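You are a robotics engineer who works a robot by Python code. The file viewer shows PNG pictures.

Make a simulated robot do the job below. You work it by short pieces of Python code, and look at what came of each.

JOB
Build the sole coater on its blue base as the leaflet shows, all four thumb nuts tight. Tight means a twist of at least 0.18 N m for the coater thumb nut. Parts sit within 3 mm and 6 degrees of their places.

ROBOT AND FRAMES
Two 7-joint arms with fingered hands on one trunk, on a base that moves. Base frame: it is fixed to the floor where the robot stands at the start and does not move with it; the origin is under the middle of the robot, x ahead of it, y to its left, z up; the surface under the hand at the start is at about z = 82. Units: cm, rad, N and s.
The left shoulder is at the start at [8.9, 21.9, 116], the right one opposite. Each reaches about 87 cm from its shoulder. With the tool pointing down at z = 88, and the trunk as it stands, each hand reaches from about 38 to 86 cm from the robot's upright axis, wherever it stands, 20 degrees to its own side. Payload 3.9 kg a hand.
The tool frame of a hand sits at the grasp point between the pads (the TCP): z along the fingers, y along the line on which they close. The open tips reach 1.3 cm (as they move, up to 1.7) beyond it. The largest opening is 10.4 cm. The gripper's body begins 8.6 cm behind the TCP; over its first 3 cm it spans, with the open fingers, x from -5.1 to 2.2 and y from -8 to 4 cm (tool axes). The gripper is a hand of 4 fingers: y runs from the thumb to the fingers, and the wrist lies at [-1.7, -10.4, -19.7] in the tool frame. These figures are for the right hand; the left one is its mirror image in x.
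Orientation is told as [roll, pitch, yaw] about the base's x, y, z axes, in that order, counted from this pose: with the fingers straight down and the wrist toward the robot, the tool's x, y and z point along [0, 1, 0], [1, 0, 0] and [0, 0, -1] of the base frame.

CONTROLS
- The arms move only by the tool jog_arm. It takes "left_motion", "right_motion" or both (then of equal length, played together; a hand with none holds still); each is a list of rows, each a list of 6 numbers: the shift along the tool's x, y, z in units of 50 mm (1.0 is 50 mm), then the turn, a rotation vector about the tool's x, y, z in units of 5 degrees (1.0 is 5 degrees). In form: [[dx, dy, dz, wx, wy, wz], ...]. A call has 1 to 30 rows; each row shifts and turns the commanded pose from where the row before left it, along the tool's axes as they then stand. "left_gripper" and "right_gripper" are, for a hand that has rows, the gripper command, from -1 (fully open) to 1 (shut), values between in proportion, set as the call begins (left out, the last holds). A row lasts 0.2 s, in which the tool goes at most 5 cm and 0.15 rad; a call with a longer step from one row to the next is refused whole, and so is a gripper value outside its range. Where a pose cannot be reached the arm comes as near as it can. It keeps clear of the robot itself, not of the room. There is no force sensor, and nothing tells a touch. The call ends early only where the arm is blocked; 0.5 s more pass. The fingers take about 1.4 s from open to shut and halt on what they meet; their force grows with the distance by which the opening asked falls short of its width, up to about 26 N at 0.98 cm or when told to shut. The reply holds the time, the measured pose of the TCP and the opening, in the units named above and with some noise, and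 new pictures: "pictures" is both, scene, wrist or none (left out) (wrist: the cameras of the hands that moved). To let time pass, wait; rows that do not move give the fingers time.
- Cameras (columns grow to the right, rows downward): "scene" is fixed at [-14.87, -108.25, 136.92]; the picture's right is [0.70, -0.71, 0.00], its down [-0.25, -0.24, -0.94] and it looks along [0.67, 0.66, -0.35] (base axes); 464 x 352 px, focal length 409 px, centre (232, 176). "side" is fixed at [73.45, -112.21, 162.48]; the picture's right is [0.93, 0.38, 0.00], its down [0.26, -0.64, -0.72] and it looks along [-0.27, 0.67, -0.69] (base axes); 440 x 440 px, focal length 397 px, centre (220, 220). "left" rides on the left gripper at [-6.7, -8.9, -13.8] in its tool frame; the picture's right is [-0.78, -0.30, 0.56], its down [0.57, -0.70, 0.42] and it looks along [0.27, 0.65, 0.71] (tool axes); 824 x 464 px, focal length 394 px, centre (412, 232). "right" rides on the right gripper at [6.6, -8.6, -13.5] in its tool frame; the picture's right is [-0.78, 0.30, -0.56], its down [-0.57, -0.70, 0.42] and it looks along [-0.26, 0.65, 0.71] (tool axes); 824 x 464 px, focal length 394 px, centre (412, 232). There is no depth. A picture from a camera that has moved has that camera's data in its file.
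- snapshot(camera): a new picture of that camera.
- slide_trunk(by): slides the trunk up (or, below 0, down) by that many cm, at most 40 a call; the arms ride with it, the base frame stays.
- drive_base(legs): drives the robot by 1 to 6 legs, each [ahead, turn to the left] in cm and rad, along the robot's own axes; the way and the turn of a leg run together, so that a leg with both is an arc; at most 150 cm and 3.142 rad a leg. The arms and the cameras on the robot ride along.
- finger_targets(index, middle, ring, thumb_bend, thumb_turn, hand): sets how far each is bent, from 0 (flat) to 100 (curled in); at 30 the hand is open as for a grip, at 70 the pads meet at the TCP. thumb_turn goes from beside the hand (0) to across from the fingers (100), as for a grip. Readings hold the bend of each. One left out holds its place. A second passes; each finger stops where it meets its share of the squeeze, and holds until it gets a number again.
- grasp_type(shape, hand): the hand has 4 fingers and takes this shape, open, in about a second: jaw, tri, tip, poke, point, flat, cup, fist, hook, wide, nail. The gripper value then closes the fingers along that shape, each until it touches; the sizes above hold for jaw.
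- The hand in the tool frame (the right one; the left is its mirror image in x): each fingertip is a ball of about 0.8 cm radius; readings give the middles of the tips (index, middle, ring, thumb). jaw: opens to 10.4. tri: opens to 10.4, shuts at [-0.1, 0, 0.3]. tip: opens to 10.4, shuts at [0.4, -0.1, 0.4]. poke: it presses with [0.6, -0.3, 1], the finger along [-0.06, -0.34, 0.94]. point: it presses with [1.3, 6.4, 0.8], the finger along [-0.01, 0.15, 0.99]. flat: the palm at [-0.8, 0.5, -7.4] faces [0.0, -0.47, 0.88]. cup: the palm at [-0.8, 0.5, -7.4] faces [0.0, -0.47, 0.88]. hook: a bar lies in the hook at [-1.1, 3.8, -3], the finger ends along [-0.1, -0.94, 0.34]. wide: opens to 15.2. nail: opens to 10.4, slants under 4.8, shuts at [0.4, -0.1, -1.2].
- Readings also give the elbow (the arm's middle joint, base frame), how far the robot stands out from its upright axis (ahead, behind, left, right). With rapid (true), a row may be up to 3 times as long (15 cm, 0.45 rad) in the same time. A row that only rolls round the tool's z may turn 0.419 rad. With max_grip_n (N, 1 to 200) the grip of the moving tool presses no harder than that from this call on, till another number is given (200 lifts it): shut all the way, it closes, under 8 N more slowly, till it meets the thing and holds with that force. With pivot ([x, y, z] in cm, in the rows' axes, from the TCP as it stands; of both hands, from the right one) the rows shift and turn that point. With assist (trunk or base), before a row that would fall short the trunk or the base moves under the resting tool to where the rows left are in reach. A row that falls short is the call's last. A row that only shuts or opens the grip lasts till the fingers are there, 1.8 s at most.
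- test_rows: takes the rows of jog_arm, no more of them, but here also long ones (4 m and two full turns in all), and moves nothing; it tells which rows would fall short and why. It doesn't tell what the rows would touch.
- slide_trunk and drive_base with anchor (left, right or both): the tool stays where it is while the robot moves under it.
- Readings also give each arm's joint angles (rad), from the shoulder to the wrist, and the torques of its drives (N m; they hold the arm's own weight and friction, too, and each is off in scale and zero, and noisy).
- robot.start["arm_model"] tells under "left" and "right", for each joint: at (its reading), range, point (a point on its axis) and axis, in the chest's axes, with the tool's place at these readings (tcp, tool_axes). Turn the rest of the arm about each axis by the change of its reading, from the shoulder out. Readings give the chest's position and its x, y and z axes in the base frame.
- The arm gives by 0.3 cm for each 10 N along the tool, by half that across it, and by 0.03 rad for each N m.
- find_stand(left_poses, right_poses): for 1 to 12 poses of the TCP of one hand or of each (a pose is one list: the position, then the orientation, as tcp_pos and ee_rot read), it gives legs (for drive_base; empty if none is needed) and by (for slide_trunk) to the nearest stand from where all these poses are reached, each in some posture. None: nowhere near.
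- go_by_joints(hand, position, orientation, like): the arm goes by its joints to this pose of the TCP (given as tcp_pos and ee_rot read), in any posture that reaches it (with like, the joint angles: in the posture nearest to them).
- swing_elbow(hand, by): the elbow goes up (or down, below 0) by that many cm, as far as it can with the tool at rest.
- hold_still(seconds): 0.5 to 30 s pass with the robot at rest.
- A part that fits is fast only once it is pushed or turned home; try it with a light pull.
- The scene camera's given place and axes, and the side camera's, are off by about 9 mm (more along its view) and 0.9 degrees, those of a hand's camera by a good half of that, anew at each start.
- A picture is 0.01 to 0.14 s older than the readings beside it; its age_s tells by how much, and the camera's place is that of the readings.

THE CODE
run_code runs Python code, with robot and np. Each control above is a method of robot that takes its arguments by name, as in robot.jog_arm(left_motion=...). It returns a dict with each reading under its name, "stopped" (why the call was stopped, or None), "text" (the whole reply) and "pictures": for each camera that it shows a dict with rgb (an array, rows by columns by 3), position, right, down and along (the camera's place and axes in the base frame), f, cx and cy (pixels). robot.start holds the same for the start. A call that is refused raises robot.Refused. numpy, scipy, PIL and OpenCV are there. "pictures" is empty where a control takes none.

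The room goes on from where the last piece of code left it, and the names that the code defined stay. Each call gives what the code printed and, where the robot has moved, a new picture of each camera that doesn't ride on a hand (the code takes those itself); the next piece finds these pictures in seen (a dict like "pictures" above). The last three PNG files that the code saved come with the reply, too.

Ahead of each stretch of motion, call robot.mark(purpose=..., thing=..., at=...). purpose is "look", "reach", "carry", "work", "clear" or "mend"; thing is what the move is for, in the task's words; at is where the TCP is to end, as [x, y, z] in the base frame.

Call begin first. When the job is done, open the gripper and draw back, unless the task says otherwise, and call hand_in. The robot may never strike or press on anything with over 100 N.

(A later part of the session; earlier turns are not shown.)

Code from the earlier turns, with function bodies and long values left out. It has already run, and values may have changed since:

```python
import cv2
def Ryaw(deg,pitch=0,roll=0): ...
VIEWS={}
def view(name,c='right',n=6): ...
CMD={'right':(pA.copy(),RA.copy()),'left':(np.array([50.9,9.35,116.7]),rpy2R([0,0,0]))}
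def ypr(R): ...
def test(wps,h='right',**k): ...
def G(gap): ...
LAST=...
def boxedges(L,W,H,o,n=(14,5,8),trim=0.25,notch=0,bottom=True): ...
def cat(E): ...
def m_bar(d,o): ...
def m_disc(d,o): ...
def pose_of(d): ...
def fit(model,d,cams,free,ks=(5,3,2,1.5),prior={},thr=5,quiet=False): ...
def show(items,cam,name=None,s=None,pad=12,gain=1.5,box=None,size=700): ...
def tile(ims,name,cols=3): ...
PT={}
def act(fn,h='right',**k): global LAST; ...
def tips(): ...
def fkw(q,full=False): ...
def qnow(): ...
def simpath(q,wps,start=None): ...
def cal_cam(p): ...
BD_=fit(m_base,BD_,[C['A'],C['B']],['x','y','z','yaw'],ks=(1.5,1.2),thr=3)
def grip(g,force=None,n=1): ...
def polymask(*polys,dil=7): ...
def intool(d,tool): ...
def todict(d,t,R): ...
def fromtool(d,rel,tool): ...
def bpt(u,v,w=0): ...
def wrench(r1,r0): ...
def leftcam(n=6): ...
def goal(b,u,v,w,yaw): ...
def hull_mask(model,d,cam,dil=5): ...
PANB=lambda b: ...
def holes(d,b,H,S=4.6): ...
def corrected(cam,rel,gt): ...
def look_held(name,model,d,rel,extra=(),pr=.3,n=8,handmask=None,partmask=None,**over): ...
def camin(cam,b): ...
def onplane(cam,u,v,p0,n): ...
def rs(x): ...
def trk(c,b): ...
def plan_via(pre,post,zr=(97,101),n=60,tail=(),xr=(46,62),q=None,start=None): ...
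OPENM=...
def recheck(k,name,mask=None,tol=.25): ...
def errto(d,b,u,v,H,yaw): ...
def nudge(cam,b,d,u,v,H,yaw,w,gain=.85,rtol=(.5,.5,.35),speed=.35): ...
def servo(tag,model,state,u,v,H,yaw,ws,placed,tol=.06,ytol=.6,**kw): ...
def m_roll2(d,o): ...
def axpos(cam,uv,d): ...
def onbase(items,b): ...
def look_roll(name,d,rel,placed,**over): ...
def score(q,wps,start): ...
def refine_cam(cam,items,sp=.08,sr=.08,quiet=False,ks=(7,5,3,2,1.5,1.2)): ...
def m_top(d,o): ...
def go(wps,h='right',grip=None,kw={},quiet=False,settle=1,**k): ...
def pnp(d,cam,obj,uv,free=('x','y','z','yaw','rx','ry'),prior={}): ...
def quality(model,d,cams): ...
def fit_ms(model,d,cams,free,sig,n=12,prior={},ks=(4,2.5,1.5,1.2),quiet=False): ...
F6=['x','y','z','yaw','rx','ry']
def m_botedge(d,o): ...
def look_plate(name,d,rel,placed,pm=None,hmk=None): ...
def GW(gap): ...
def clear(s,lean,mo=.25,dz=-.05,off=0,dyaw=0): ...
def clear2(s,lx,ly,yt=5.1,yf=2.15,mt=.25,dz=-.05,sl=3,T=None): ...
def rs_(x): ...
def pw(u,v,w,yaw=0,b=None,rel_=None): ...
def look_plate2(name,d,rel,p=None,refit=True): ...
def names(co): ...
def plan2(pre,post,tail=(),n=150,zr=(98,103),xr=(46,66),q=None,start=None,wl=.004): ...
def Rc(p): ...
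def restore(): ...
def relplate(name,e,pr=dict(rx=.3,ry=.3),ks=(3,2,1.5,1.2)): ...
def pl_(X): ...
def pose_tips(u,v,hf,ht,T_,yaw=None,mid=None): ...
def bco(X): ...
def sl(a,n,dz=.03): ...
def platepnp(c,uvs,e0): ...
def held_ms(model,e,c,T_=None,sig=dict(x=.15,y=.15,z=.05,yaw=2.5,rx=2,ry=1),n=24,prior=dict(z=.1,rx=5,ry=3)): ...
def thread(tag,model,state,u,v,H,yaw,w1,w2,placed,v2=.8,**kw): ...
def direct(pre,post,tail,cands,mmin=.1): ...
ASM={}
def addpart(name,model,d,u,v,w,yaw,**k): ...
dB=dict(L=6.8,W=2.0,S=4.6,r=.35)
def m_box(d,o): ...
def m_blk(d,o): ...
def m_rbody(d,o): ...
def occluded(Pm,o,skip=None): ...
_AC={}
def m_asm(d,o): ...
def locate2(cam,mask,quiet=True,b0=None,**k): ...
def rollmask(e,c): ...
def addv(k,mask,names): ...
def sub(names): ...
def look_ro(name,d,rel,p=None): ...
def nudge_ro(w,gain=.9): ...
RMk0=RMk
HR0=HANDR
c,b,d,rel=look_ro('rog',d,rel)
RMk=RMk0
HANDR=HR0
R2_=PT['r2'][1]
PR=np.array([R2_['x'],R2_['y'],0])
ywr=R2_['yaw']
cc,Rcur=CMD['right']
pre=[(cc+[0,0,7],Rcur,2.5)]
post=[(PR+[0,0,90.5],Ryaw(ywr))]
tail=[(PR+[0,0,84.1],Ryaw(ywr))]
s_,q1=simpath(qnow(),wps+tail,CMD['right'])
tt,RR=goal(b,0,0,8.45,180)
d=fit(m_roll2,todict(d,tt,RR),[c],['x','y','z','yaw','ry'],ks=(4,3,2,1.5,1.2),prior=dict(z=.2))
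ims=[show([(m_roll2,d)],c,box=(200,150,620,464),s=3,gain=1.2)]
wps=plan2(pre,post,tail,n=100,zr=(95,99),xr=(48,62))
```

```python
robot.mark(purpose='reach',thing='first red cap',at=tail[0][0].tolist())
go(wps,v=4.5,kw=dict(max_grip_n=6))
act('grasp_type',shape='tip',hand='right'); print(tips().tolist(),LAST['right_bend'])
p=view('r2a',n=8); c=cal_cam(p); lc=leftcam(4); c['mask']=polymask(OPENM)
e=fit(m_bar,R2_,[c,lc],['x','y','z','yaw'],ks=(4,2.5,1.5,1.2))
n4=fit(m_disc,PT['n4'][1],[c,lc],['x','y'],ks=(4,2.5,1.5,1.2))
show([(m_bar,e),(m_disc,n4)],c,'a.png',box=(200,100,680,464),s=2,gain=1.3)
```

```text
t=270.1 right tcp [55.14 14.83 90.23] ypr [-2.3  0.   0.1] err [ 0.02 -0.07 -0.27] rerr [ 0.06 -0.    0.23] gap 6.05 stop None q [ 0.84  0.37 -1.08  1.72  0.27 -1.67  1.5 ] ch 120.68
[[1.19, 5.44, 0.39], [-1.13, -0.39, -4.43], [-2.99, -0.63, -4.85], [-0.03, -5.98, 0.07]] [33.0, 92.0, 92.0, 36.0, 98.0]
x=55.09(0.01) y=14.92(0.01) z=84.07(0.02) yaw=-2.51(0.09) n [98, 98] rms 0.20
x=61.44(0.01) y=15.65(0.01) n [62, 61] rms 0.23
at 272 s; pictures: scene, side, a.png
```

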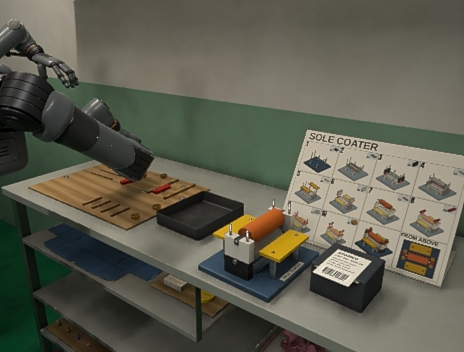

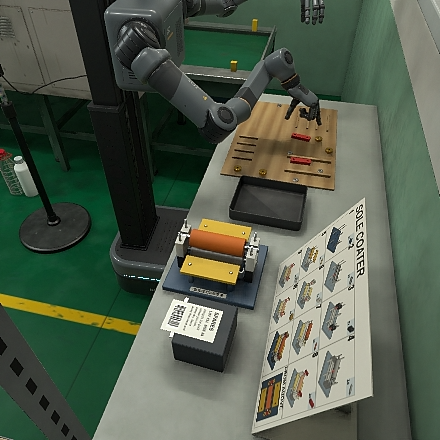

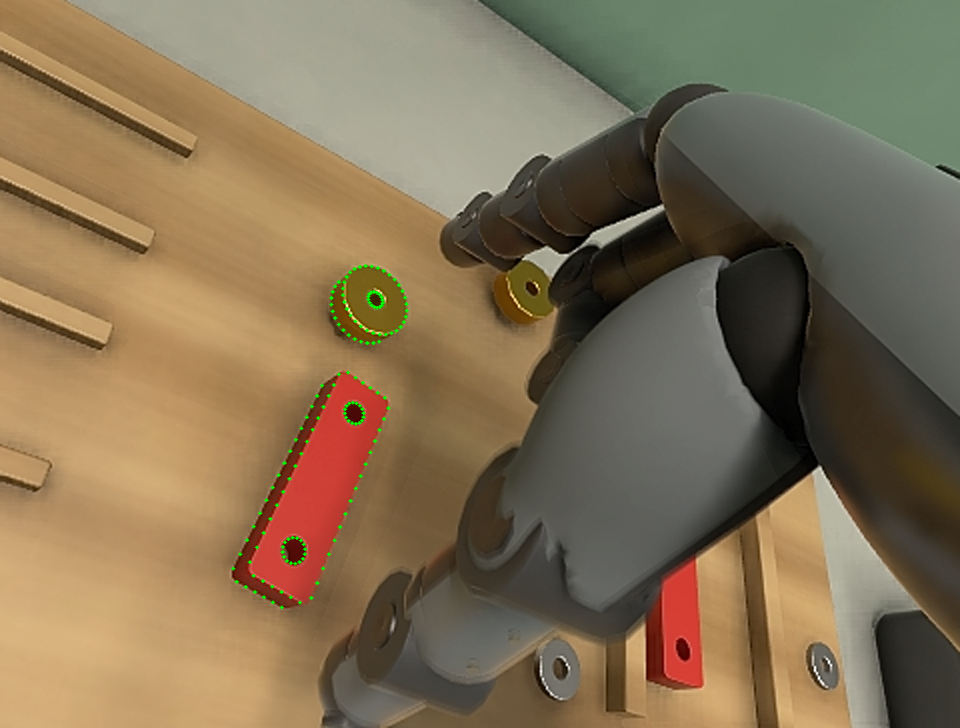

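```python
e=dict(e,rx=0,ry=0); PT['n4']=(m_disc,n4)
def cap_pose(e,z,dy=0):
    R=Ryaw(e['yaw']-7.2,-.8); return np.array([e['x'],e['y'],z])-R@[.52,dy,0]*[1,1,0],R
go([cap_pose(e,86.2)+(2,),cap_pose(e,84.3)+(.8,)],grip=G(7.3)); T_=tips(); print(T_.tolist())
TIPM=np.zeros((464,824),np.uint8); cv2.fillPoly(TIPM,[np.array([(362,395),(375,362),(400,345),(430,335),(440,320),(458,308),(460,275),(475,255),(445,250),(412,250),(408,225),(440,170),(530,130),(824,130),(824,464),(520,464),(515,410),(470,412),(445,435),(362,425)])],1)
def relpart(name,model,e,mask,pr=dict(rx=.5,ry=.5),ks=(3,2,1.5,1.2),n=6,free=F6):
    p=view(name,n=n); c=cal_cam(p); c['mask']=mask
    e=fit(model,e,[c],free,ks=ks,prior=pr)
    t4,R4=pose_of(e); tp=c['tool'][0]+tips()@c['tool'][1].T; print('tips in part',((tp-t4)@R4).round(2)[[0,3]].tolist()); return c,e
c,e2=relpart('r2b',m_bar,e,TIPM,pr=dict(rx=.5,ry=.5,z=.08))
show([(m_bar,e2),(m_disc,n4)],c,'a.png',box=(300,150,560,464),s=3,gain=1.5)
```

```text
t=275.1 right tcp [55.14 14.42 83.97] ypr [-9.5 -0.7 -0.3] err [ 0.14  0.01 -0.33] rerr [-0.33  0.11  0.19] gap 7.31 stop None q [ 0.78  0.31 -1.15  1.58  0.17 -1.63  1.63] ch 120.68
[[1.13, 4.32, 0.47], [-1.14, -0.29, -4.53], [-3.08, -0.69, -5.42], [0.02, -4.44, 0.33]]
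x=55.16(0.03) y=15.00(0.02) z=83.86(0.04) yaw=-2.70(0.17) rx=0.25(0.27) ry=0.45(0.32) n [63] rms 0.23
tips in part [[4.44, 0.02, -0.27], [-4.39, -0.03, -0.31]]
at 275 s; pictures: scene, side, a.png
```

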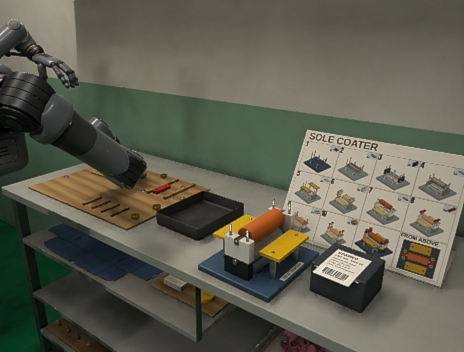

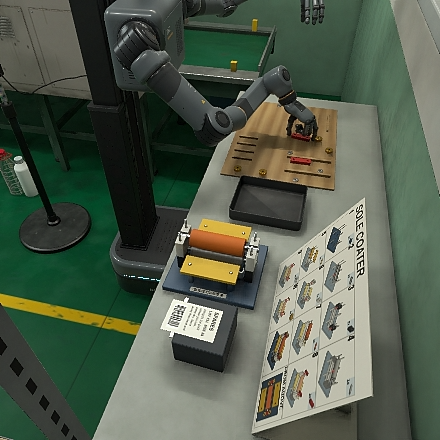

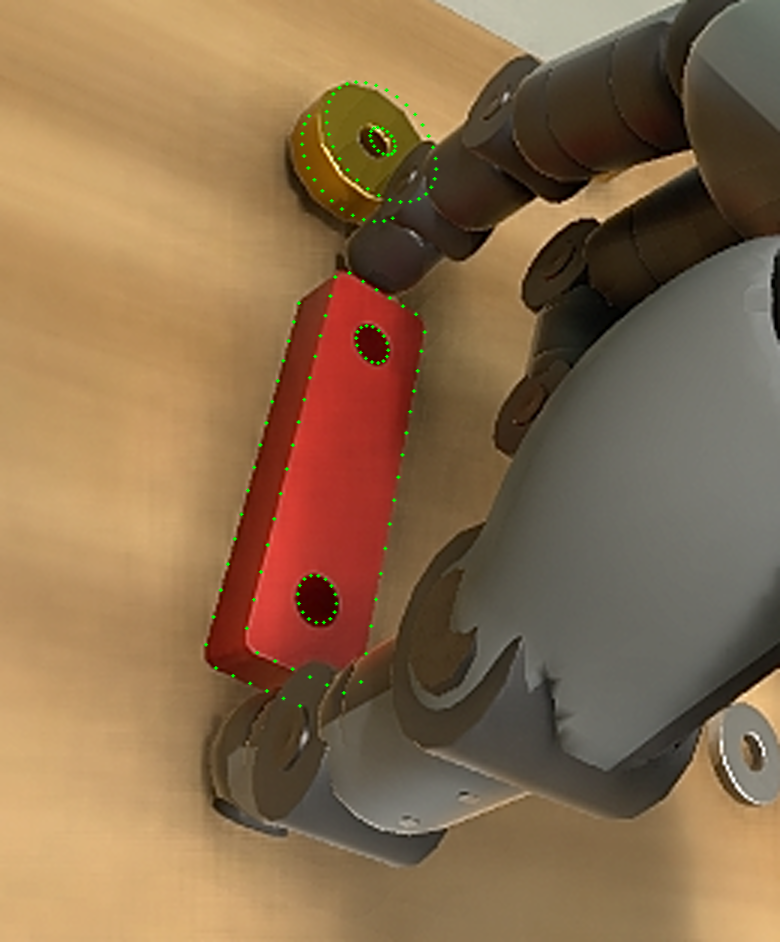

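```python
grip(1,6)
c,d=relpart('r2c',m_bar,e2,TIPM,pr=dict(rx=3,ry=1,z=.05),ks=(5,3,2,1.5,1.2)); rel=intool(d,c['tool']); print(rel[0].round(2))
show([(m_bar,d)],c,'a.png',box=(300,150,560,464),s=3,gain=1.5)
HR=1.12
end=pw(8.7,0,12.5+HR,-90); print(end[0].round(2),ypr(end[1]).round(1))
cc,Rcur=CMD['right']; pre=[(cc+[0,0,5.5],Rcur,2.2)]; post=[(end[0]+[0,2.5,2.2],end[1]),end+(2,)]; tail=[pw(8.7,0,9.4+HR,-90)]
wps=plan_via(pre,post,tail=tail,zr=(95,101),xr=(52,63),n=60); print(simpath(qnow(),wps+tail,CMD['right'])[0]); test(wps+tail)
```

```text
t=276.4 right tcp [55.05 14.38 84.13] ypr [-9.5 -0.6 -0.3] err [ 0.05 -0.03 -0.17] rerr [-0.31  0.22  0.25] gap 6.73 stop None q [ 0.78  0.31 -1.15  1.58  0.18 -1.63  1.63] ch 120.68
 tips [[0.93, 3.67, 0.42], [-1.13, -0.36, -5.18], [-3.01, -0.73, -5.89], [-0.07, -4.19, 0.27]] [47.0, 97.0, 99.0, 42.0, 100.0]
x=54.97(0.03) y=14.83(0.02) z=83.93(0.04) yaw=-1.83(0.33) rx=0.34(0.32) ry=-0.85(0.62) n [58] rms 0.19
tips in part [[3.84, -0.04, -0.29], [-4.08, 0.03, -0.11]]
[ 0.45 -0.14  0.15]
[ 57.67 -51.51  97.35] [-90.8   0.2  -0.7]
via [ 60.8 -25.3  95.1] -19.0 marg 0.06 [ 0.08  1.22 -0.1   1.67  0.61 -1.82  1.86] 27
err 0.000 marg 0.06 q2max 1.25 q6max -1.44 end [ 0.08  1.21 -0.09  1.66  0.61 -1.82  1.85] elb [ 22. -46. 111.]
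every row is in reach
right fingertips at the last pose, as now bent (base frame): [[58.7, -55.3, 93.8], [56.7, -51.3, 99.4], [54.8, -50.8, 100.1], [57.7, -47.4, 93.9]]
at 276 s; pictures: scene, side, a.png
```

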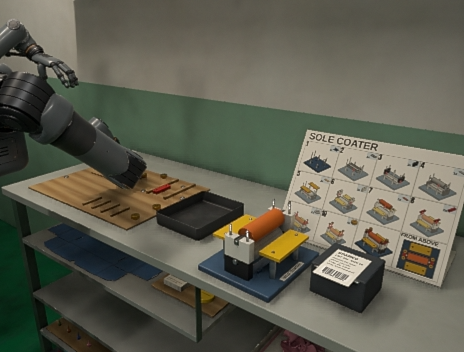

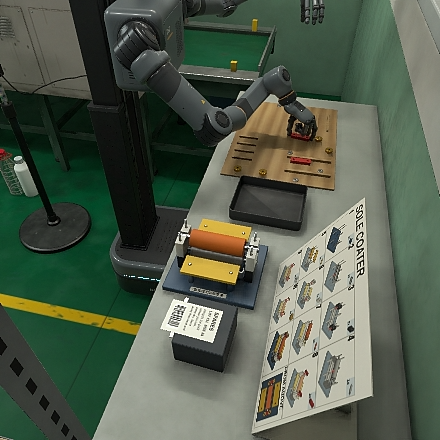

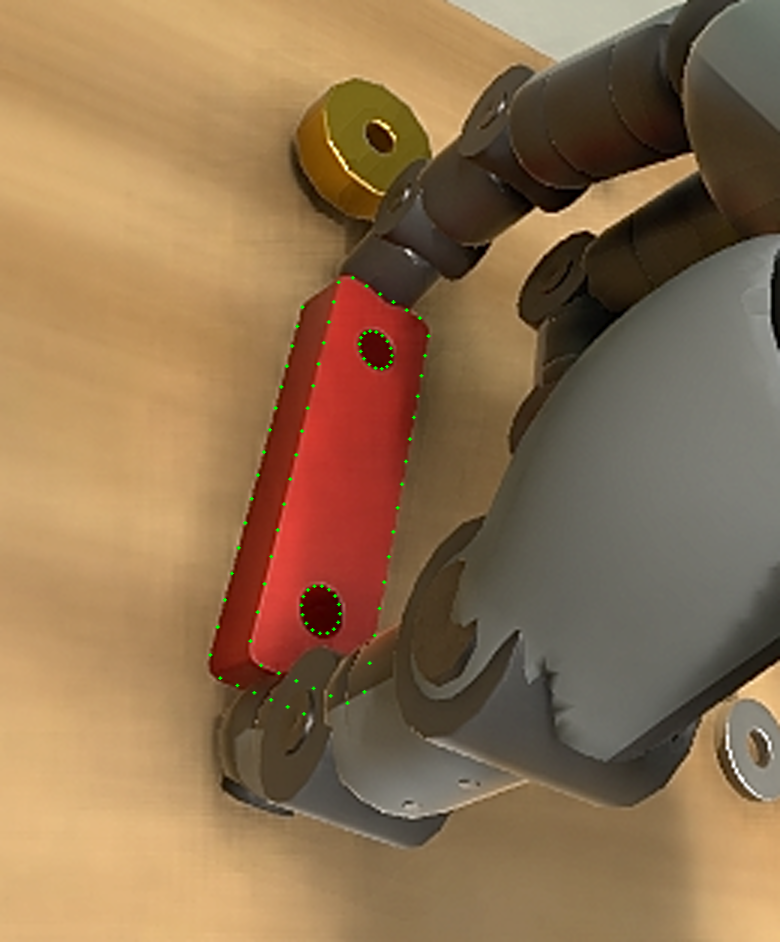

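```python
robot.mark(purpose='carry',thing='first red cap',at=tail[0][0].tolist())
go([(cc+[0,0,2.5],Rcur,1.2)],settle=0); T_=tips(); print(T_.tolist())
def look_cap(name,d,rel,pr=1,p=None):
    p=view(name,n=8) if p is None else p; c=cal_cam(p); e=fromtool(d,rel,c['tool']); c['mask']=TIPM
    e=fit(m_bar,e,[c],F6,ks=(4,2.5,1.5,1.2),prior=dict(x=.15,y=.15,z=.04,yaw=pr,rx=pr,ry=pr*2),quiet=True)
    b=locate2(c,cv2.dilate(TIPM,np.ones((7,7),np.uint8))|hull_mask(m_bar,e,c),quiet=False)
    return c,b,e,intool(e,c['tool'])
if T_[0,1]-T_[3,1]>7.6:
    go(wps,v=4.2,w=.12,acc=1.2); print(tips().tolist())
    c,b,d,rel=look_cap('r2d',d,rel,pr=2); er,r=errto(d,b,8.7,0,HR,-90); print(er.round(3),r.round(2),rel[0].round(2),holes(d,b,HR)[0].round(2))
    show([(m_bar,d),(m_asm,b)],c,'a.png',box=(200,130,620,464),s=3,gain=1.3)
```

```text
t=277.5 right tcp [55.   14.45 86.62] ypr [-9.6 -0.8 -0.3] err [-0.    0.04 -0.18] rerr [-0.28  0.05  0.13] gap 6.66 stop None q [ 0.81  0.32 -1.13  1.63  0.2  -1.68  1.62] ch 120.71
[[1.04, 3.82, 0.48], [-1.14, -0.17, -5.64], [-3.04, -0.52, -6.38], [-0.02, -4.19, 0.24]]
t=283.1 right tcp [ 57.87 -51.57  97.34] ypr [-90.8   0.2  -0.7] err [ 0.2  -0.06 -0.01] rerr [0.07 0.   0.01] gap 6.64 stop None q [ 0.1   1.39 -0.15  1.7   0.79 -1.8   1.91] ch 120.48
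[[1.04, 3.82, 0.48], [-1.14, -0.17, -5.64], [-3.04, -0.52, -6.38], [-0.02, -4.19, 0.24]]
x=49.51(0.01) y=-52.37(0.02) z=83.56(0.02) yaw=6.88(0.07) rx=0.04(0.05) ry=-0.01(0.07) n [77] rms 0.22
[ 0.141 -0.181 12.568] [-0.28 -0.07  0.47] [ 0.47 -0.14  0.12] [[ 8.86 -2.48 12.58]
 [ 8.82  2.12 12.56]]
at 283 s; pictures: scene, side, a.png
```

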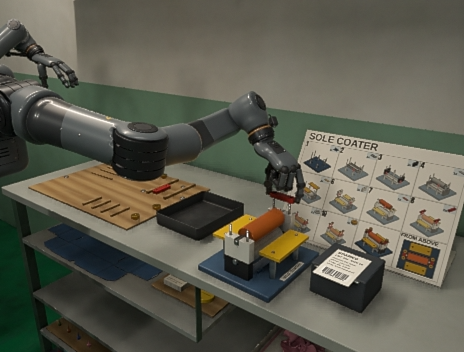

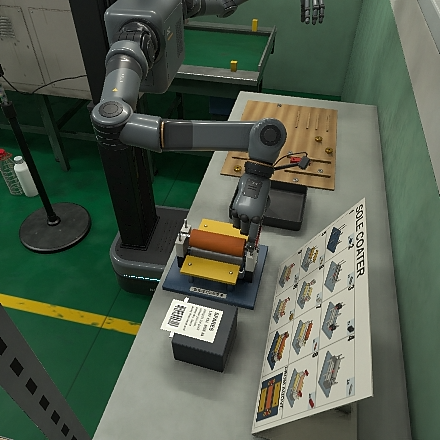

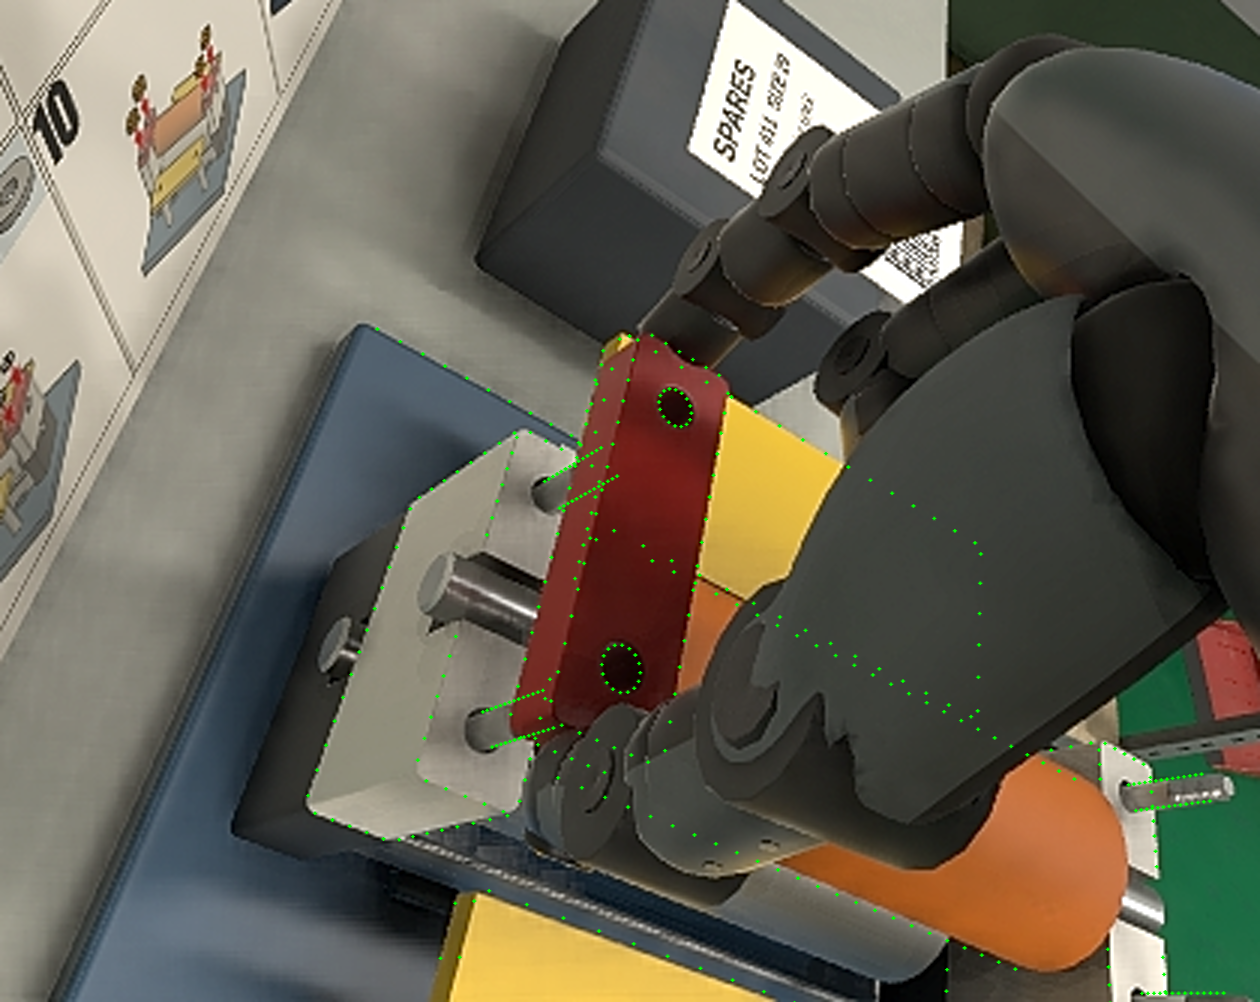

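```python
BD_['sh']=11.88; _AC.clear()
def servo2(tag,look,state,u,v,H,yaw,ws,tol=.06,ytol=.7,**kw):
    c,b,d,rel=state
    for i,w in enumerate(ws):
        er,r=errto(d,b,u,v,H,yaw)
        if i>0 and np.hypot(*er[:2])<tol and abs(r[2])<ytol: break
        go([nudge(c,b,d,u,v,H,yaw,w,rtol=(.8,.8,.45))],v=.35,quiet=True)
        c,b,d,rel=look(f'{tag}{i}',d,rel,**kw); er,r=errto(d,b,u,v,H,yaw); print('servo',er.round(3),r.round(2),rel[0].round(2),end=' '); trk(c,b)
    return c,b,d,rel
def thread2(tag,look,state,u,v,H,yaw,w1,w2,v2=.6,**kw):
    c,b,d,rel=state; r0=rel[0].copy()
    go([nudge(c,b,d,u,v,H,yaw,w1,gain=.7,rtol=(1,1,.6))],v=.25,quiet=True)
    c,b,d,rel=look(tag+'a',d,rel,**kw); er,r=errto(d,b,u,v,H,yaw); print('in',er.round(3),r.round(2),rel[0].round(2),end=' '); trk(c,b)
    if abs(er[2]-w1)>.3 or np.abs(rel[0]-r0).max()>.15 or np.abs(r[:2]).max()>3: print('NOT IN'); return c,b,d,rel
    pn,Rn=nudge(c,b,d,u,v,H,yaw,w2,gain=.5,rtol=(1.5,1.5,1))
    go([(pn+[0,0,.4],Rn,v2),(pn,Rn,.3)])
    c,b,d,rel=look(tag+'b',d,rel,**kw); er,r=errto(d,b,u,v,H,yaw); print('down',er.round(3),r.round(2),rel[0].round(2),end=' '); trk(c,b)
    return c,b,d,rel
c,b,d,rel=servo2('r2s',look_cap,(c,b,d,rel),8.7,0,HR,-90,[12.3,12.2,12.15],pr=.7)
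hh=holes(d,b,HR)[0]; print(hh.round(2))
ims=[show([(m_bar,d),(m_asm,b)],c,box=(280,210,500,430),s=3,gain=1.4)]
if np.abs(np.abs(hh[:,:2])-[8.7,2.3]).max()<.09:
    c,b,d,rel=thread2('r2t',look_cap,(c,b,d,rel),8.7,0,HR,-90,11.1,9.45,pr=1.5)
    ims.append(show([(m_bar,d),(m_asm,b)],c,box=(280,210,500,430),s=3,gain=1.4))
tile(ims,'a.png')
```

```text
x=49.46(0.01) y=-52.42(0.02) z=83.43(0.03) yaw=6.87(0.07) rx=-0.01(0.05) ry=-0.08(0.07) n [80] rms 0.22
servo [ 0.03   0.001 12.263] [-1.05  0.02  0.42] [ 0.48 -0.15  0.11] true-cmd [ 0.137 -0.118 -0.004] [-0.04  0.08  0.02]
[[ 8.75 -2.3  12.31]
 [ 8.71  2.3  12.22]]
x=49.50(0.01) y=-52.44(0.02) z=83.50(0.03) yaw=6.98(0.08) rx=0.01(0.05) ry=-0.03(0.07) n [60] rms 0.19
in [-0.07   0.078 11.175] [ 0.29  0.   -0.02] [ 0.48 -0.16  0.11] true-cmd [ 0.047 -0.067  0.07 ] [-0.38 -0.05 -0.07]
t=286.1 right tcp [ 57.75 -51.57  94.19] ypr [-91.4   0.9  -0.7] err [ 0.19 -0.14 -0.  ] rerr [-0.35 -0.14 -0.09] gap 6.64 stop None q [ 0.09  1.34 -0.18  1.68  0.75 -1.76  1.94] ch 120.48
x=49.55(0.01) y=-52.28(0.02) z=83.63(0.03) yaw=6.87(0.08) rx=-0.07(0.07) ry=-0.02(0.09) n [38] rms 0.16
down [-0.007 -0.139  9.404] [-1.84 -1.26  1.14] [ 0.48 -0.2   0.06] true-cmd [ 0.064 -0.242 -0.025] [-0.31 -0.1  -0.03]
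at 286 s; pictures: scene, side, a.png
```

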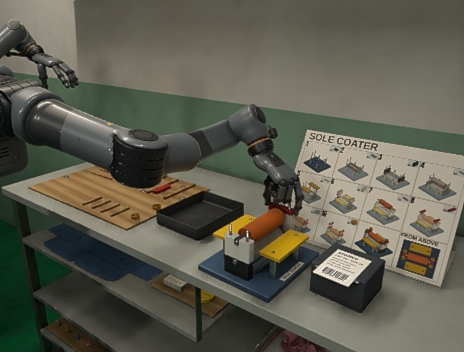

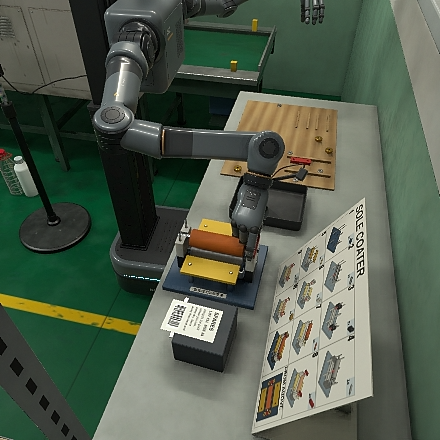

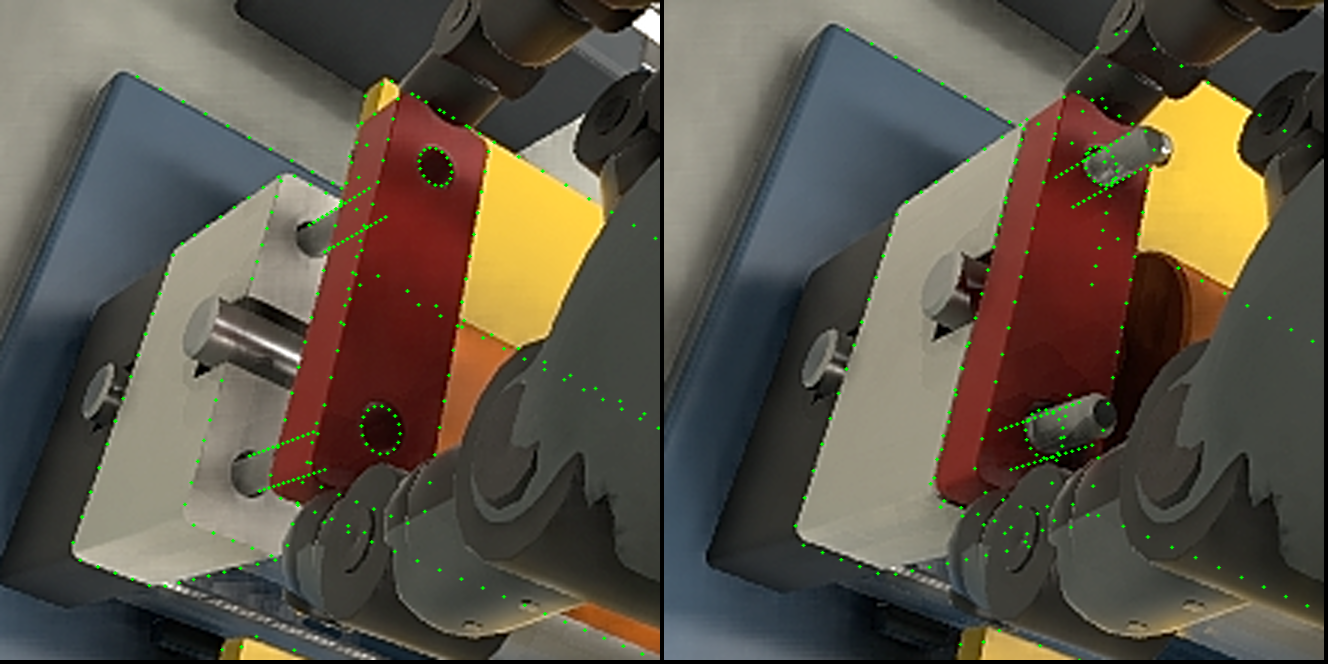

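```python
robot.mark(purpose='clear',thing='first red cap',at=(CMD['right'][0]+[0,0,6]).tolist())
grip(G(7.6)); p=view('r2r',n=6)
addpart('c1',m_box,dict(dB,H=1.12),8.7,0,10.52,90,box=1); _AC.clear()
R1_=dict(PT['r1'][1],rx=0,ry=0)
cc,Rcur=CMD['right']; pre=[(cc+[0,0,5.5],Rcur,2.2)]; post=[cap_pose(R1_,90)]; tail=[cap_pose(R1_,84.2)]
wps=direct(pre,post,tail,[(np.array([x,-25,97.]),Ryaw(y)) for x in(58.5,61,64) for y in(-45,-30,-60)],mmin=.06); test(wps+tail)
robot.mark(purpose='reach',thing='second red cap',at=tail[0][0].tolist())
go(wps,v=4.5)
p=view('r1a',n=8); c=cal_cam(p); lc=leftcam(4); c['mask']=cv2.dilate(TIPM,np.ones((15,15),np.uint8))
e=fit(m_bar,R1_,[c,lc],['x','y','z','yaw'],ks=(4,2.5,1.5,1.2))
show([(m_bar,e)],c,'a.png',box=(200,100,620,464),s=3,gain=1.3)
```

```text
t=287.5 right tcp [ 57.76 -51.52  94.14] ypr [-91.3   1.   -0.9] err [ 0.2  -0.09 -0.05] rerr [-0.23 -0.03  0.02] gap 7.79 stop None q [ 0.09  1.34 -0.18  1.68  0.75 -1.76  1.94] ch 120.48
 tips [[1.06, 4.41, 0.54], [-1.08, -0.42, -4.74], [-3.03, -0.74, -5.5], [0.06, -4.73, 0.31]] [41.0, 94.0, 96.0, 40.0, 99.0]
[ 58.5 -25.   97. ] -45.0 marg 0.16 err 0.000 q2 1.40 q6 -1.33
every row is in reach
right fingertips at the last pose, as now bent (base frame): [[63.0, 0.8, 83.7], [58.2, -1.5, 88.8], [57.9, -3.4, 89.7], [53.9, -0.6, 83.7]]
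t=291.5 right tcp [58.73 -0.43 89.9 ] ypr [ 1.8 -0.9  0. ] err [ 0.19 -0.06 -0.1 ] rerr [ 0.   -0.12  0.07] gap 7.78 stop None q [ 0.66  0.85 -0.98  2.02  0.37 -1.44  1.36] ch 120.7
x=58.57(0.01) y=0.03(0.01) z=83.98(0.02) yaw=9.02(0.09) n [92, 80] rms 0.23
at 291 s; pictures: scene, side, a.png
```

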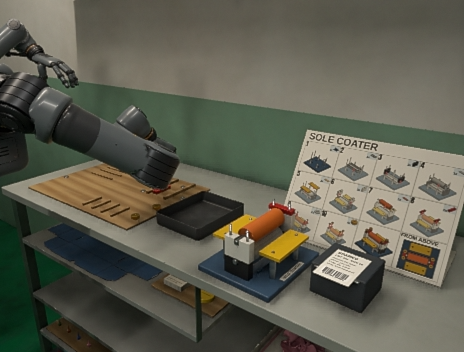

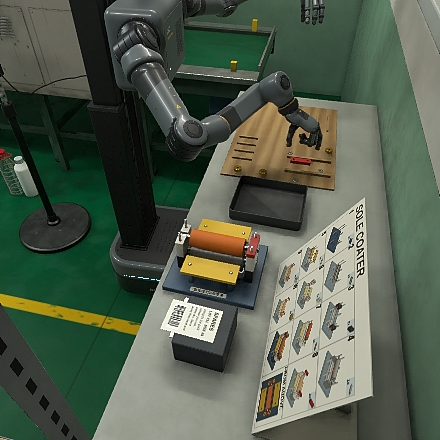

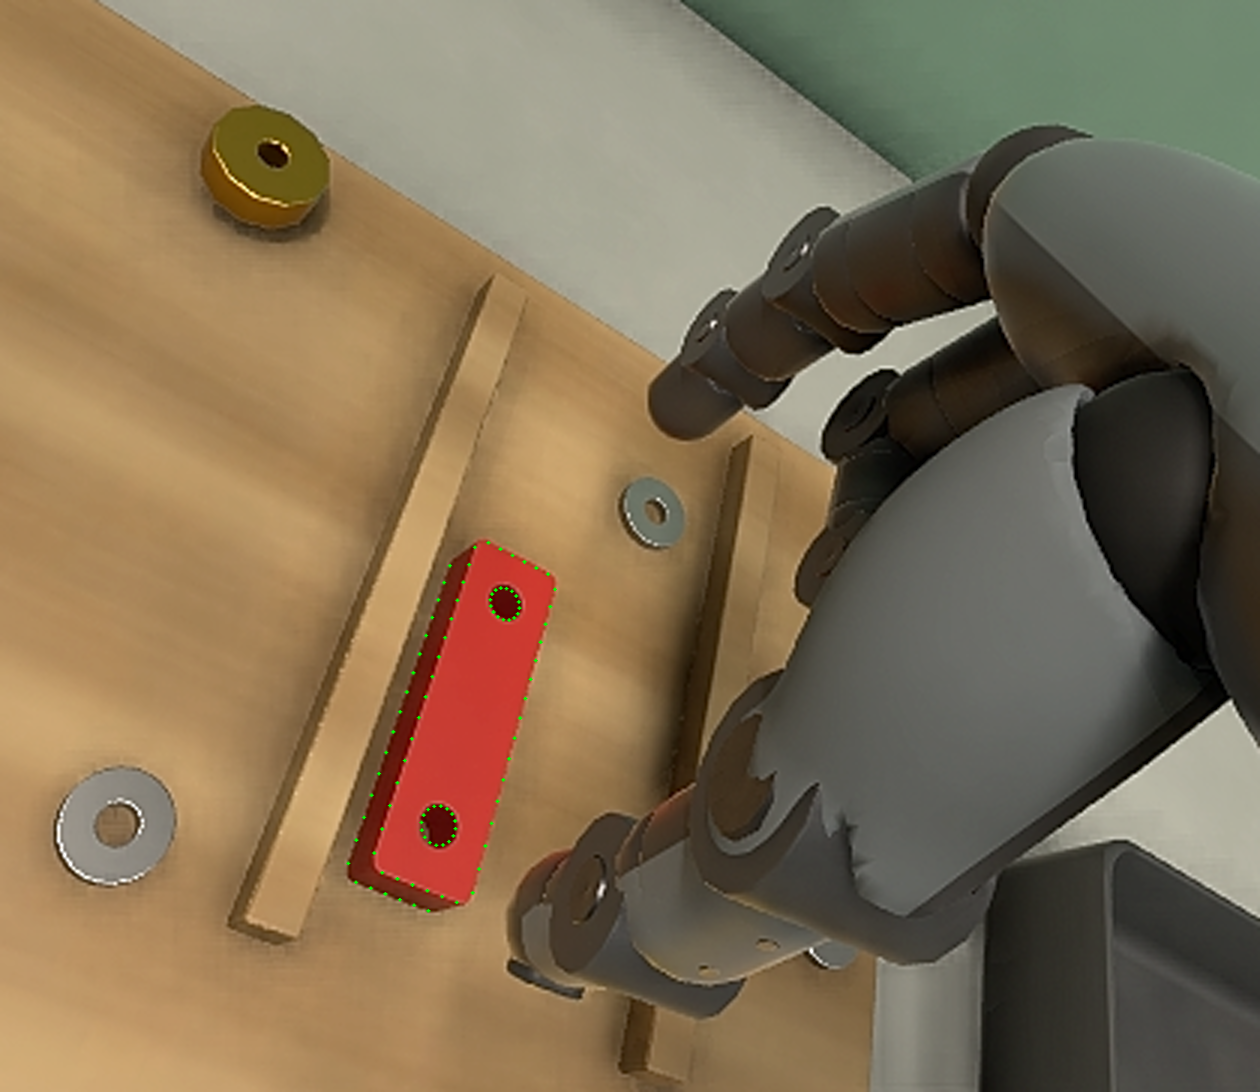

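```python
e=dict(e,rx=0,ry=0); off=np.array([-.1,.04,0])
a_=cap_pose(e,86.0); b_=cap_pose(e,84.17)
go([(a_[0]+off,a_[1],2),(b_[0]+off,b_[1],.8)])
c,e2=relpart('r1b',m_bar,e,TIPM,pr=dict(rx=.5,ry=.5,z=.1))
t4,R4=pose_of(e2); tp=(c['tool'][0]+tips()@c['tool'][1].T-t4)@R4
if tp[[0,3],2].max()<-.15 and np.abs(tp[[0,3],1]).max()<.35:
    grip(1,6)
    c,d=relpart('r1c',m_bar,e2,TIPM,pr=dict(rx=3,ry=1,z=.05),ks=(5,3,2,1.5,1.2)); rel=intool(d,c['tool']); print(rel[0].round(2))
    end=pw(-8.7,0,12.55+HR,-90); print(end[0].round(2),ypr(end[1]).round(1))
    cc,Rcur=CMD['right']; pre=[(cc+[0,0,5.5],Rcur,2.2)]; post=[(end[0]+[0,2.5,2.2],end[1]),end+(2,)]; tail=[pw(-8.7,0,9.4+HR,-90)]
    wps=plan_via(pre,post,tail=tail,zr=(96,101),xr=(46,60),n=60); print(simpath(qnow(),wps+tail,CMD['right'])[0]); test(wps+tail)
else: d=e2
show([(m_bar,d)],c,'a.png',box=(300,150,560,464),s=3,gain=1.5)
```

```text
t=292.8 right tcp [58.59 -0.58 84.02] ypr [ 1.8 -0.9  0. ] err [ 0.1  -0.13 -0.15] rerr [ 0.   -0.12  0.01] gap 7.78 stop None q [ 0.61  0.82 -1.05  1.92  0.27 -1.32  1.4 ] ch 120.73
x=58.59(0.03) y=0.24(0.02) z=84.01(0.04) yaw=9.11(0.16) rx=0.20(0.26) ry=-0.03(0.29) n [68] rms 0.17
tips in part [[4.46, -0.29, -0.4], [-4.74, -0.11, -0.31]]
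t=294.3 right tcp [58.57 -0.55 84.06] ypr [ 1.8 -0.8  0. ] err [ 0.08 -0.1  -0.11] rerr [ 0.   -0.    0.01] gap 6.55 stop None q [ 0.61  0.82 -1.05  1.92  0.27 -1.33  1.4 ] ch 120.72
 tips [[1.02, 3.76, 0.4], [-1.05, -0.38, -5.07], [-2.99, -0.66, -5.95], [0.01, -4.15, 0.33]] [46.0, 96.0, 98.0, 44.0, 99.0]
x=58.46(0.02) y=0.20(0.01) z=84.04(0.03) yaw=9.26(0.18) rx=-0.39(0.31) ry=-0.63(0.35) n [63] rms 0.18
tips in part [[3.91, -0.2, -0.31], [-4.06, -0.18, -0.26]]
[ 0.71 -0.14  0.08]
[ 40.14 -53.61  97.33] [-90.6  -0.1   0.2]
via [ 57.9 -30.6  98.2] -32.0 marg 0.15 [-0.85  1.14  0.53  2.21  0.63 -1.71  1.94] 23
err 0.000 marg 0.14 q2max 1.69 q6max -1.32 end [-0.83  1.12  0.53  2.21  0.62 -1.72  1.92] elb [  4. -48. 114.]
every row is in reach
right fingertips at the last pose, as now bent (base frame): [[41.2, -57.5, 93.7], [39.1, -53.2, 99.2], [37.2, -52.9, 100.0], [40.3, -49.5, 93.8]]
at 294 s; pictures: scene, side, a.png
```

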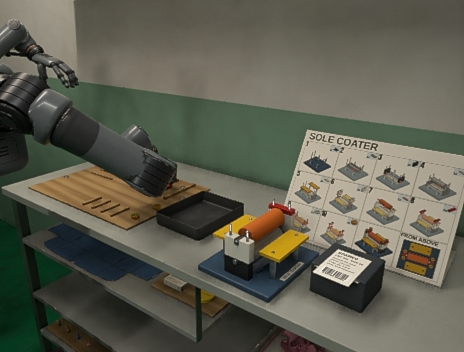

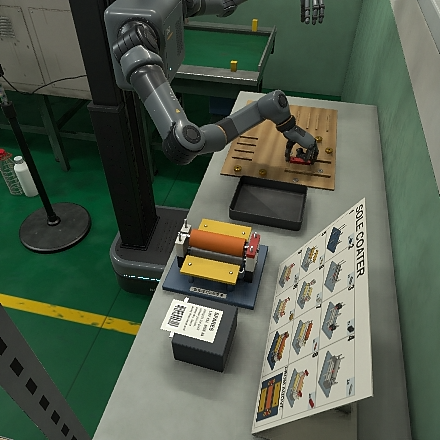

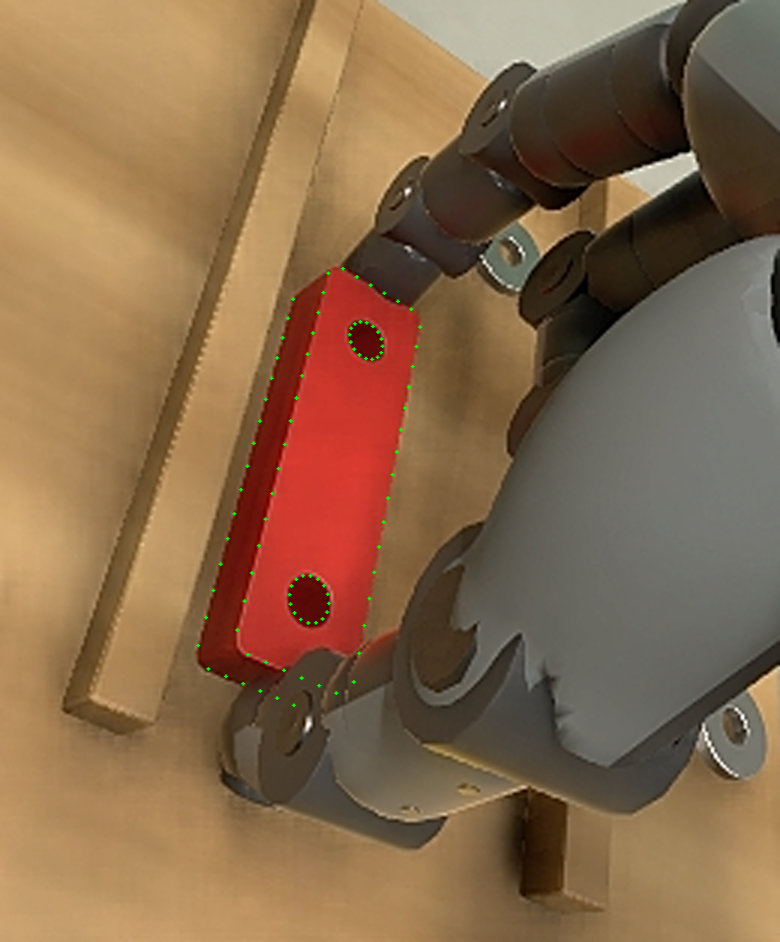

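```python
robot.mark(purpose='carry',thing='second red cap',at=tail[0][0].tolist())
go(wps,v=4.2,w=.12,acc=1.2); print(tips().tolist())
c,b,d,rel=look_cap('r1d',d,rel,pr=3); er,r=errto(d,b,-8.7,0,HR,-90); print(er.round(3),r.round(2),rel[0].round(2),holes(d,b,HR)[0].round(2))
show([(m_bar,d),(m_asm,b)],c,'a.png',box=(100,100,560,464),s=3,gain=1.3)
```

```text
t=299.3 right tcp [ 40.04 -53.68  97.29] ypr [-90.7  -0.3   0.2] err [-0.1  -0.07 -0.04] rerr [-0.16  0.01 -0.15] gap 6.55 stop None q [-0.81  1.11  0.61  2.24  0.65 -1.8   1.87] ch 120.75
[[0.99, 3.82, 0.52], [-1.08, -0.22, -5.72], [-3.01, -0.5, -6.37], [-0.03, -4.05, 0.29]]
x=49.48(0.00) y=-52.43(0.01) z=83.54(0.01) yaw=6.77(0.03) rx=0.38(0.04) ry=0.15(0.05) n [192] rms 0.34
[-0.054 -0.056 12.583] [0.52 0.56 0.15] [ 0.71 -0.08  0.07] [[-8.75 -2.36 12.56]
 [-8.76  2.24 12.6 ]]
at 299 s; pictures: scene, side, a.png
```

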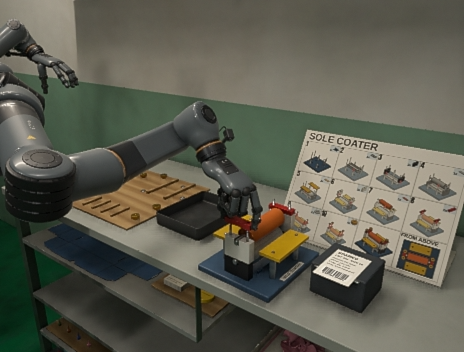

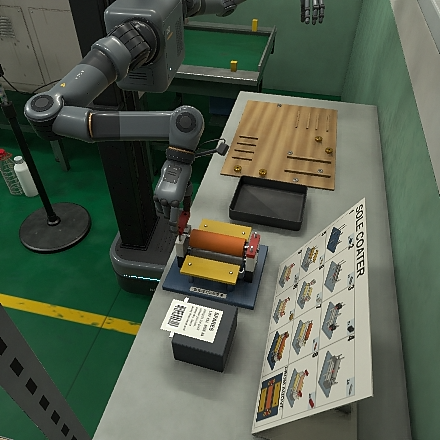

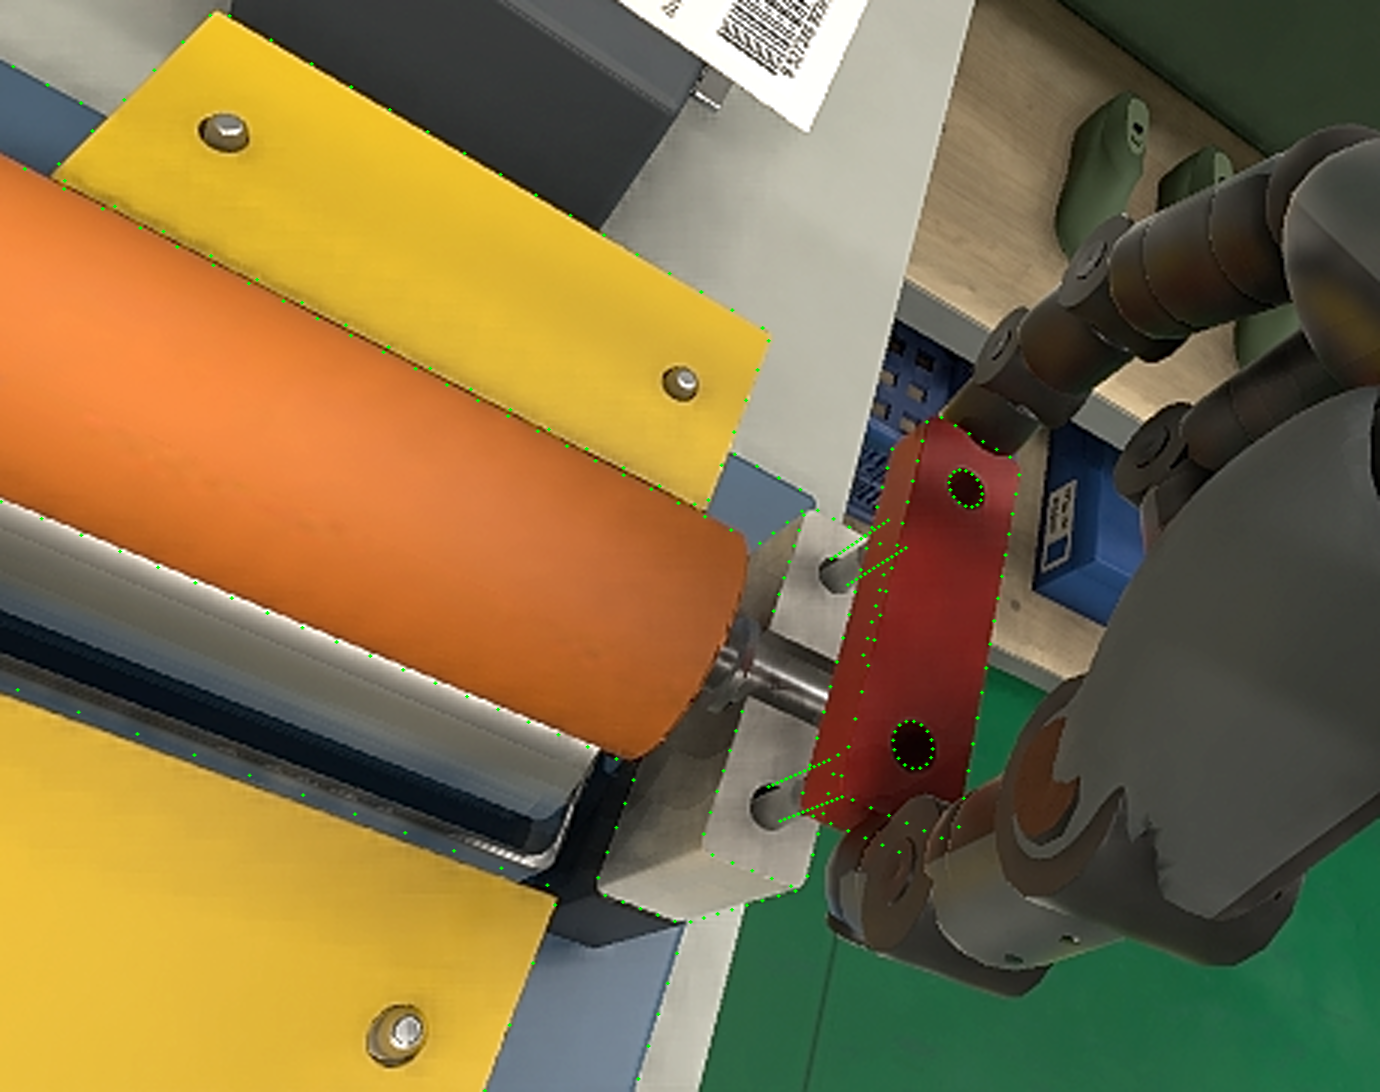

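```python
def m_topbox(d,o): return cat(boxedges(d['L'],d['W'],d['H'],o,n=(16,6,0),bottom=False))
for k in('y1','y-1'): ASM[k]['model']=m_topbox
ASM['ro']['model']=None; ASM['y1']['t'][:2]=[.05,6.67]; ASM['y-1']['t'][:2]=[.01,-6.59]; ASM['h-1']['t'][0]=-8.67; ASM['h1']['t'][0]=8.71; _AC.clear()
c,b,d,rel=look_cap('r1d',d,rel,pr=1,p=VIEWS['r1d']); er,r=errto(d,b,-8.7,0,HR,-90); print(er.round(3),r.round(2))
c,b,d,rel=servo2('r1s',look_cap,(c,b,d,rel),-8.7,0,HR,-90,[12.25,12.2,12.15],pr=.7)
hh=holes(d,b,HR)[0]; print(hh.round(2))
ims=[show([(m_bar,d),(m_asm,b)],c,box=(280,210,500,430),s=3,gain=1.4)]
if np.abs(np.abs(hh[:,:2])-[8.7,2.3]).max()<.09:
    c,b,d,rel=thread2('r1t',look_cap,(c,b,d,rel),-8.7,0,HR,-90,11.1,9.47,pr=1.5)
    ims.append(show([(m_bar,d),(m_asm,b)],c,box=(280,210,500,430),s=3,gain=1.4))
tile(ims,'a.png')
```

```text
x=49.46(0.01) y=-52.38(0.01) z=83.60(0.01) yaw=6.69(0.03) rx=0.27(0.04) ry=0.00(0.05) n [166] rms 0.25
[-0.008 -0.148 12.557] [0.65 0.69 0.23]
x=49.52(0.01) y=-52.33(0.01) z=83.60(0.01) yaw=6.72(0.03) rx=0.29(0.04) ry=0.03(0.05) n [158] rms 0.25
servo [ 0.044 -0.02  12.271] [0.49 0.64 0.24] [ 0.72 -0.09  0.07] true-cmd [ 0.067 -0.094  0.012] [-0.55 -0.    0.08]
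[[-8.65 -2.32 12.25]
 [-8.67  2.28 12.29]]
x=49.50(0.00) y=-52.41(0.01) z=83.63(0.01) yaw=6.71(0.03) rx=0.30(0.04) ry=-0.01(0.05) n [128] rms 0.26
in [-0.006 -0.089 11.071] [0.43 1.34 0.14] [ 0.7  -0.08  0.07] true-cmd [ 0.088 -0.171 -0.019] [-0.54 -0.14  0.11]
t=302.4 right tcp [ 40.22 -53.46  94.68] ypr [-90.7  -0.6   0.5] err [ 0.13 -0.05  0.43] rerr [-0.45 -0.28 -0.15] gap 6.49 stop None q [-0.81  1.11  0.52  2.22  0.6  -1.74  1.92] ch 120.8
x=49.50(0.00) y=-52.29(0.01) z=83.62(0.01) yaw=6.76(0.04) rx=0.32(0.04) ry=-0.02(0.05) n [107] rms 0.26
down [ 0.26  -0.174  9.862] [-0.77 -1.    0.22] [0.86 0.06 0.06] true-cmd [ 0.162 -0.123  0.359] [-0.83 -0.27  0.04]
at 302 s; pictures: scene, side, a.png
```

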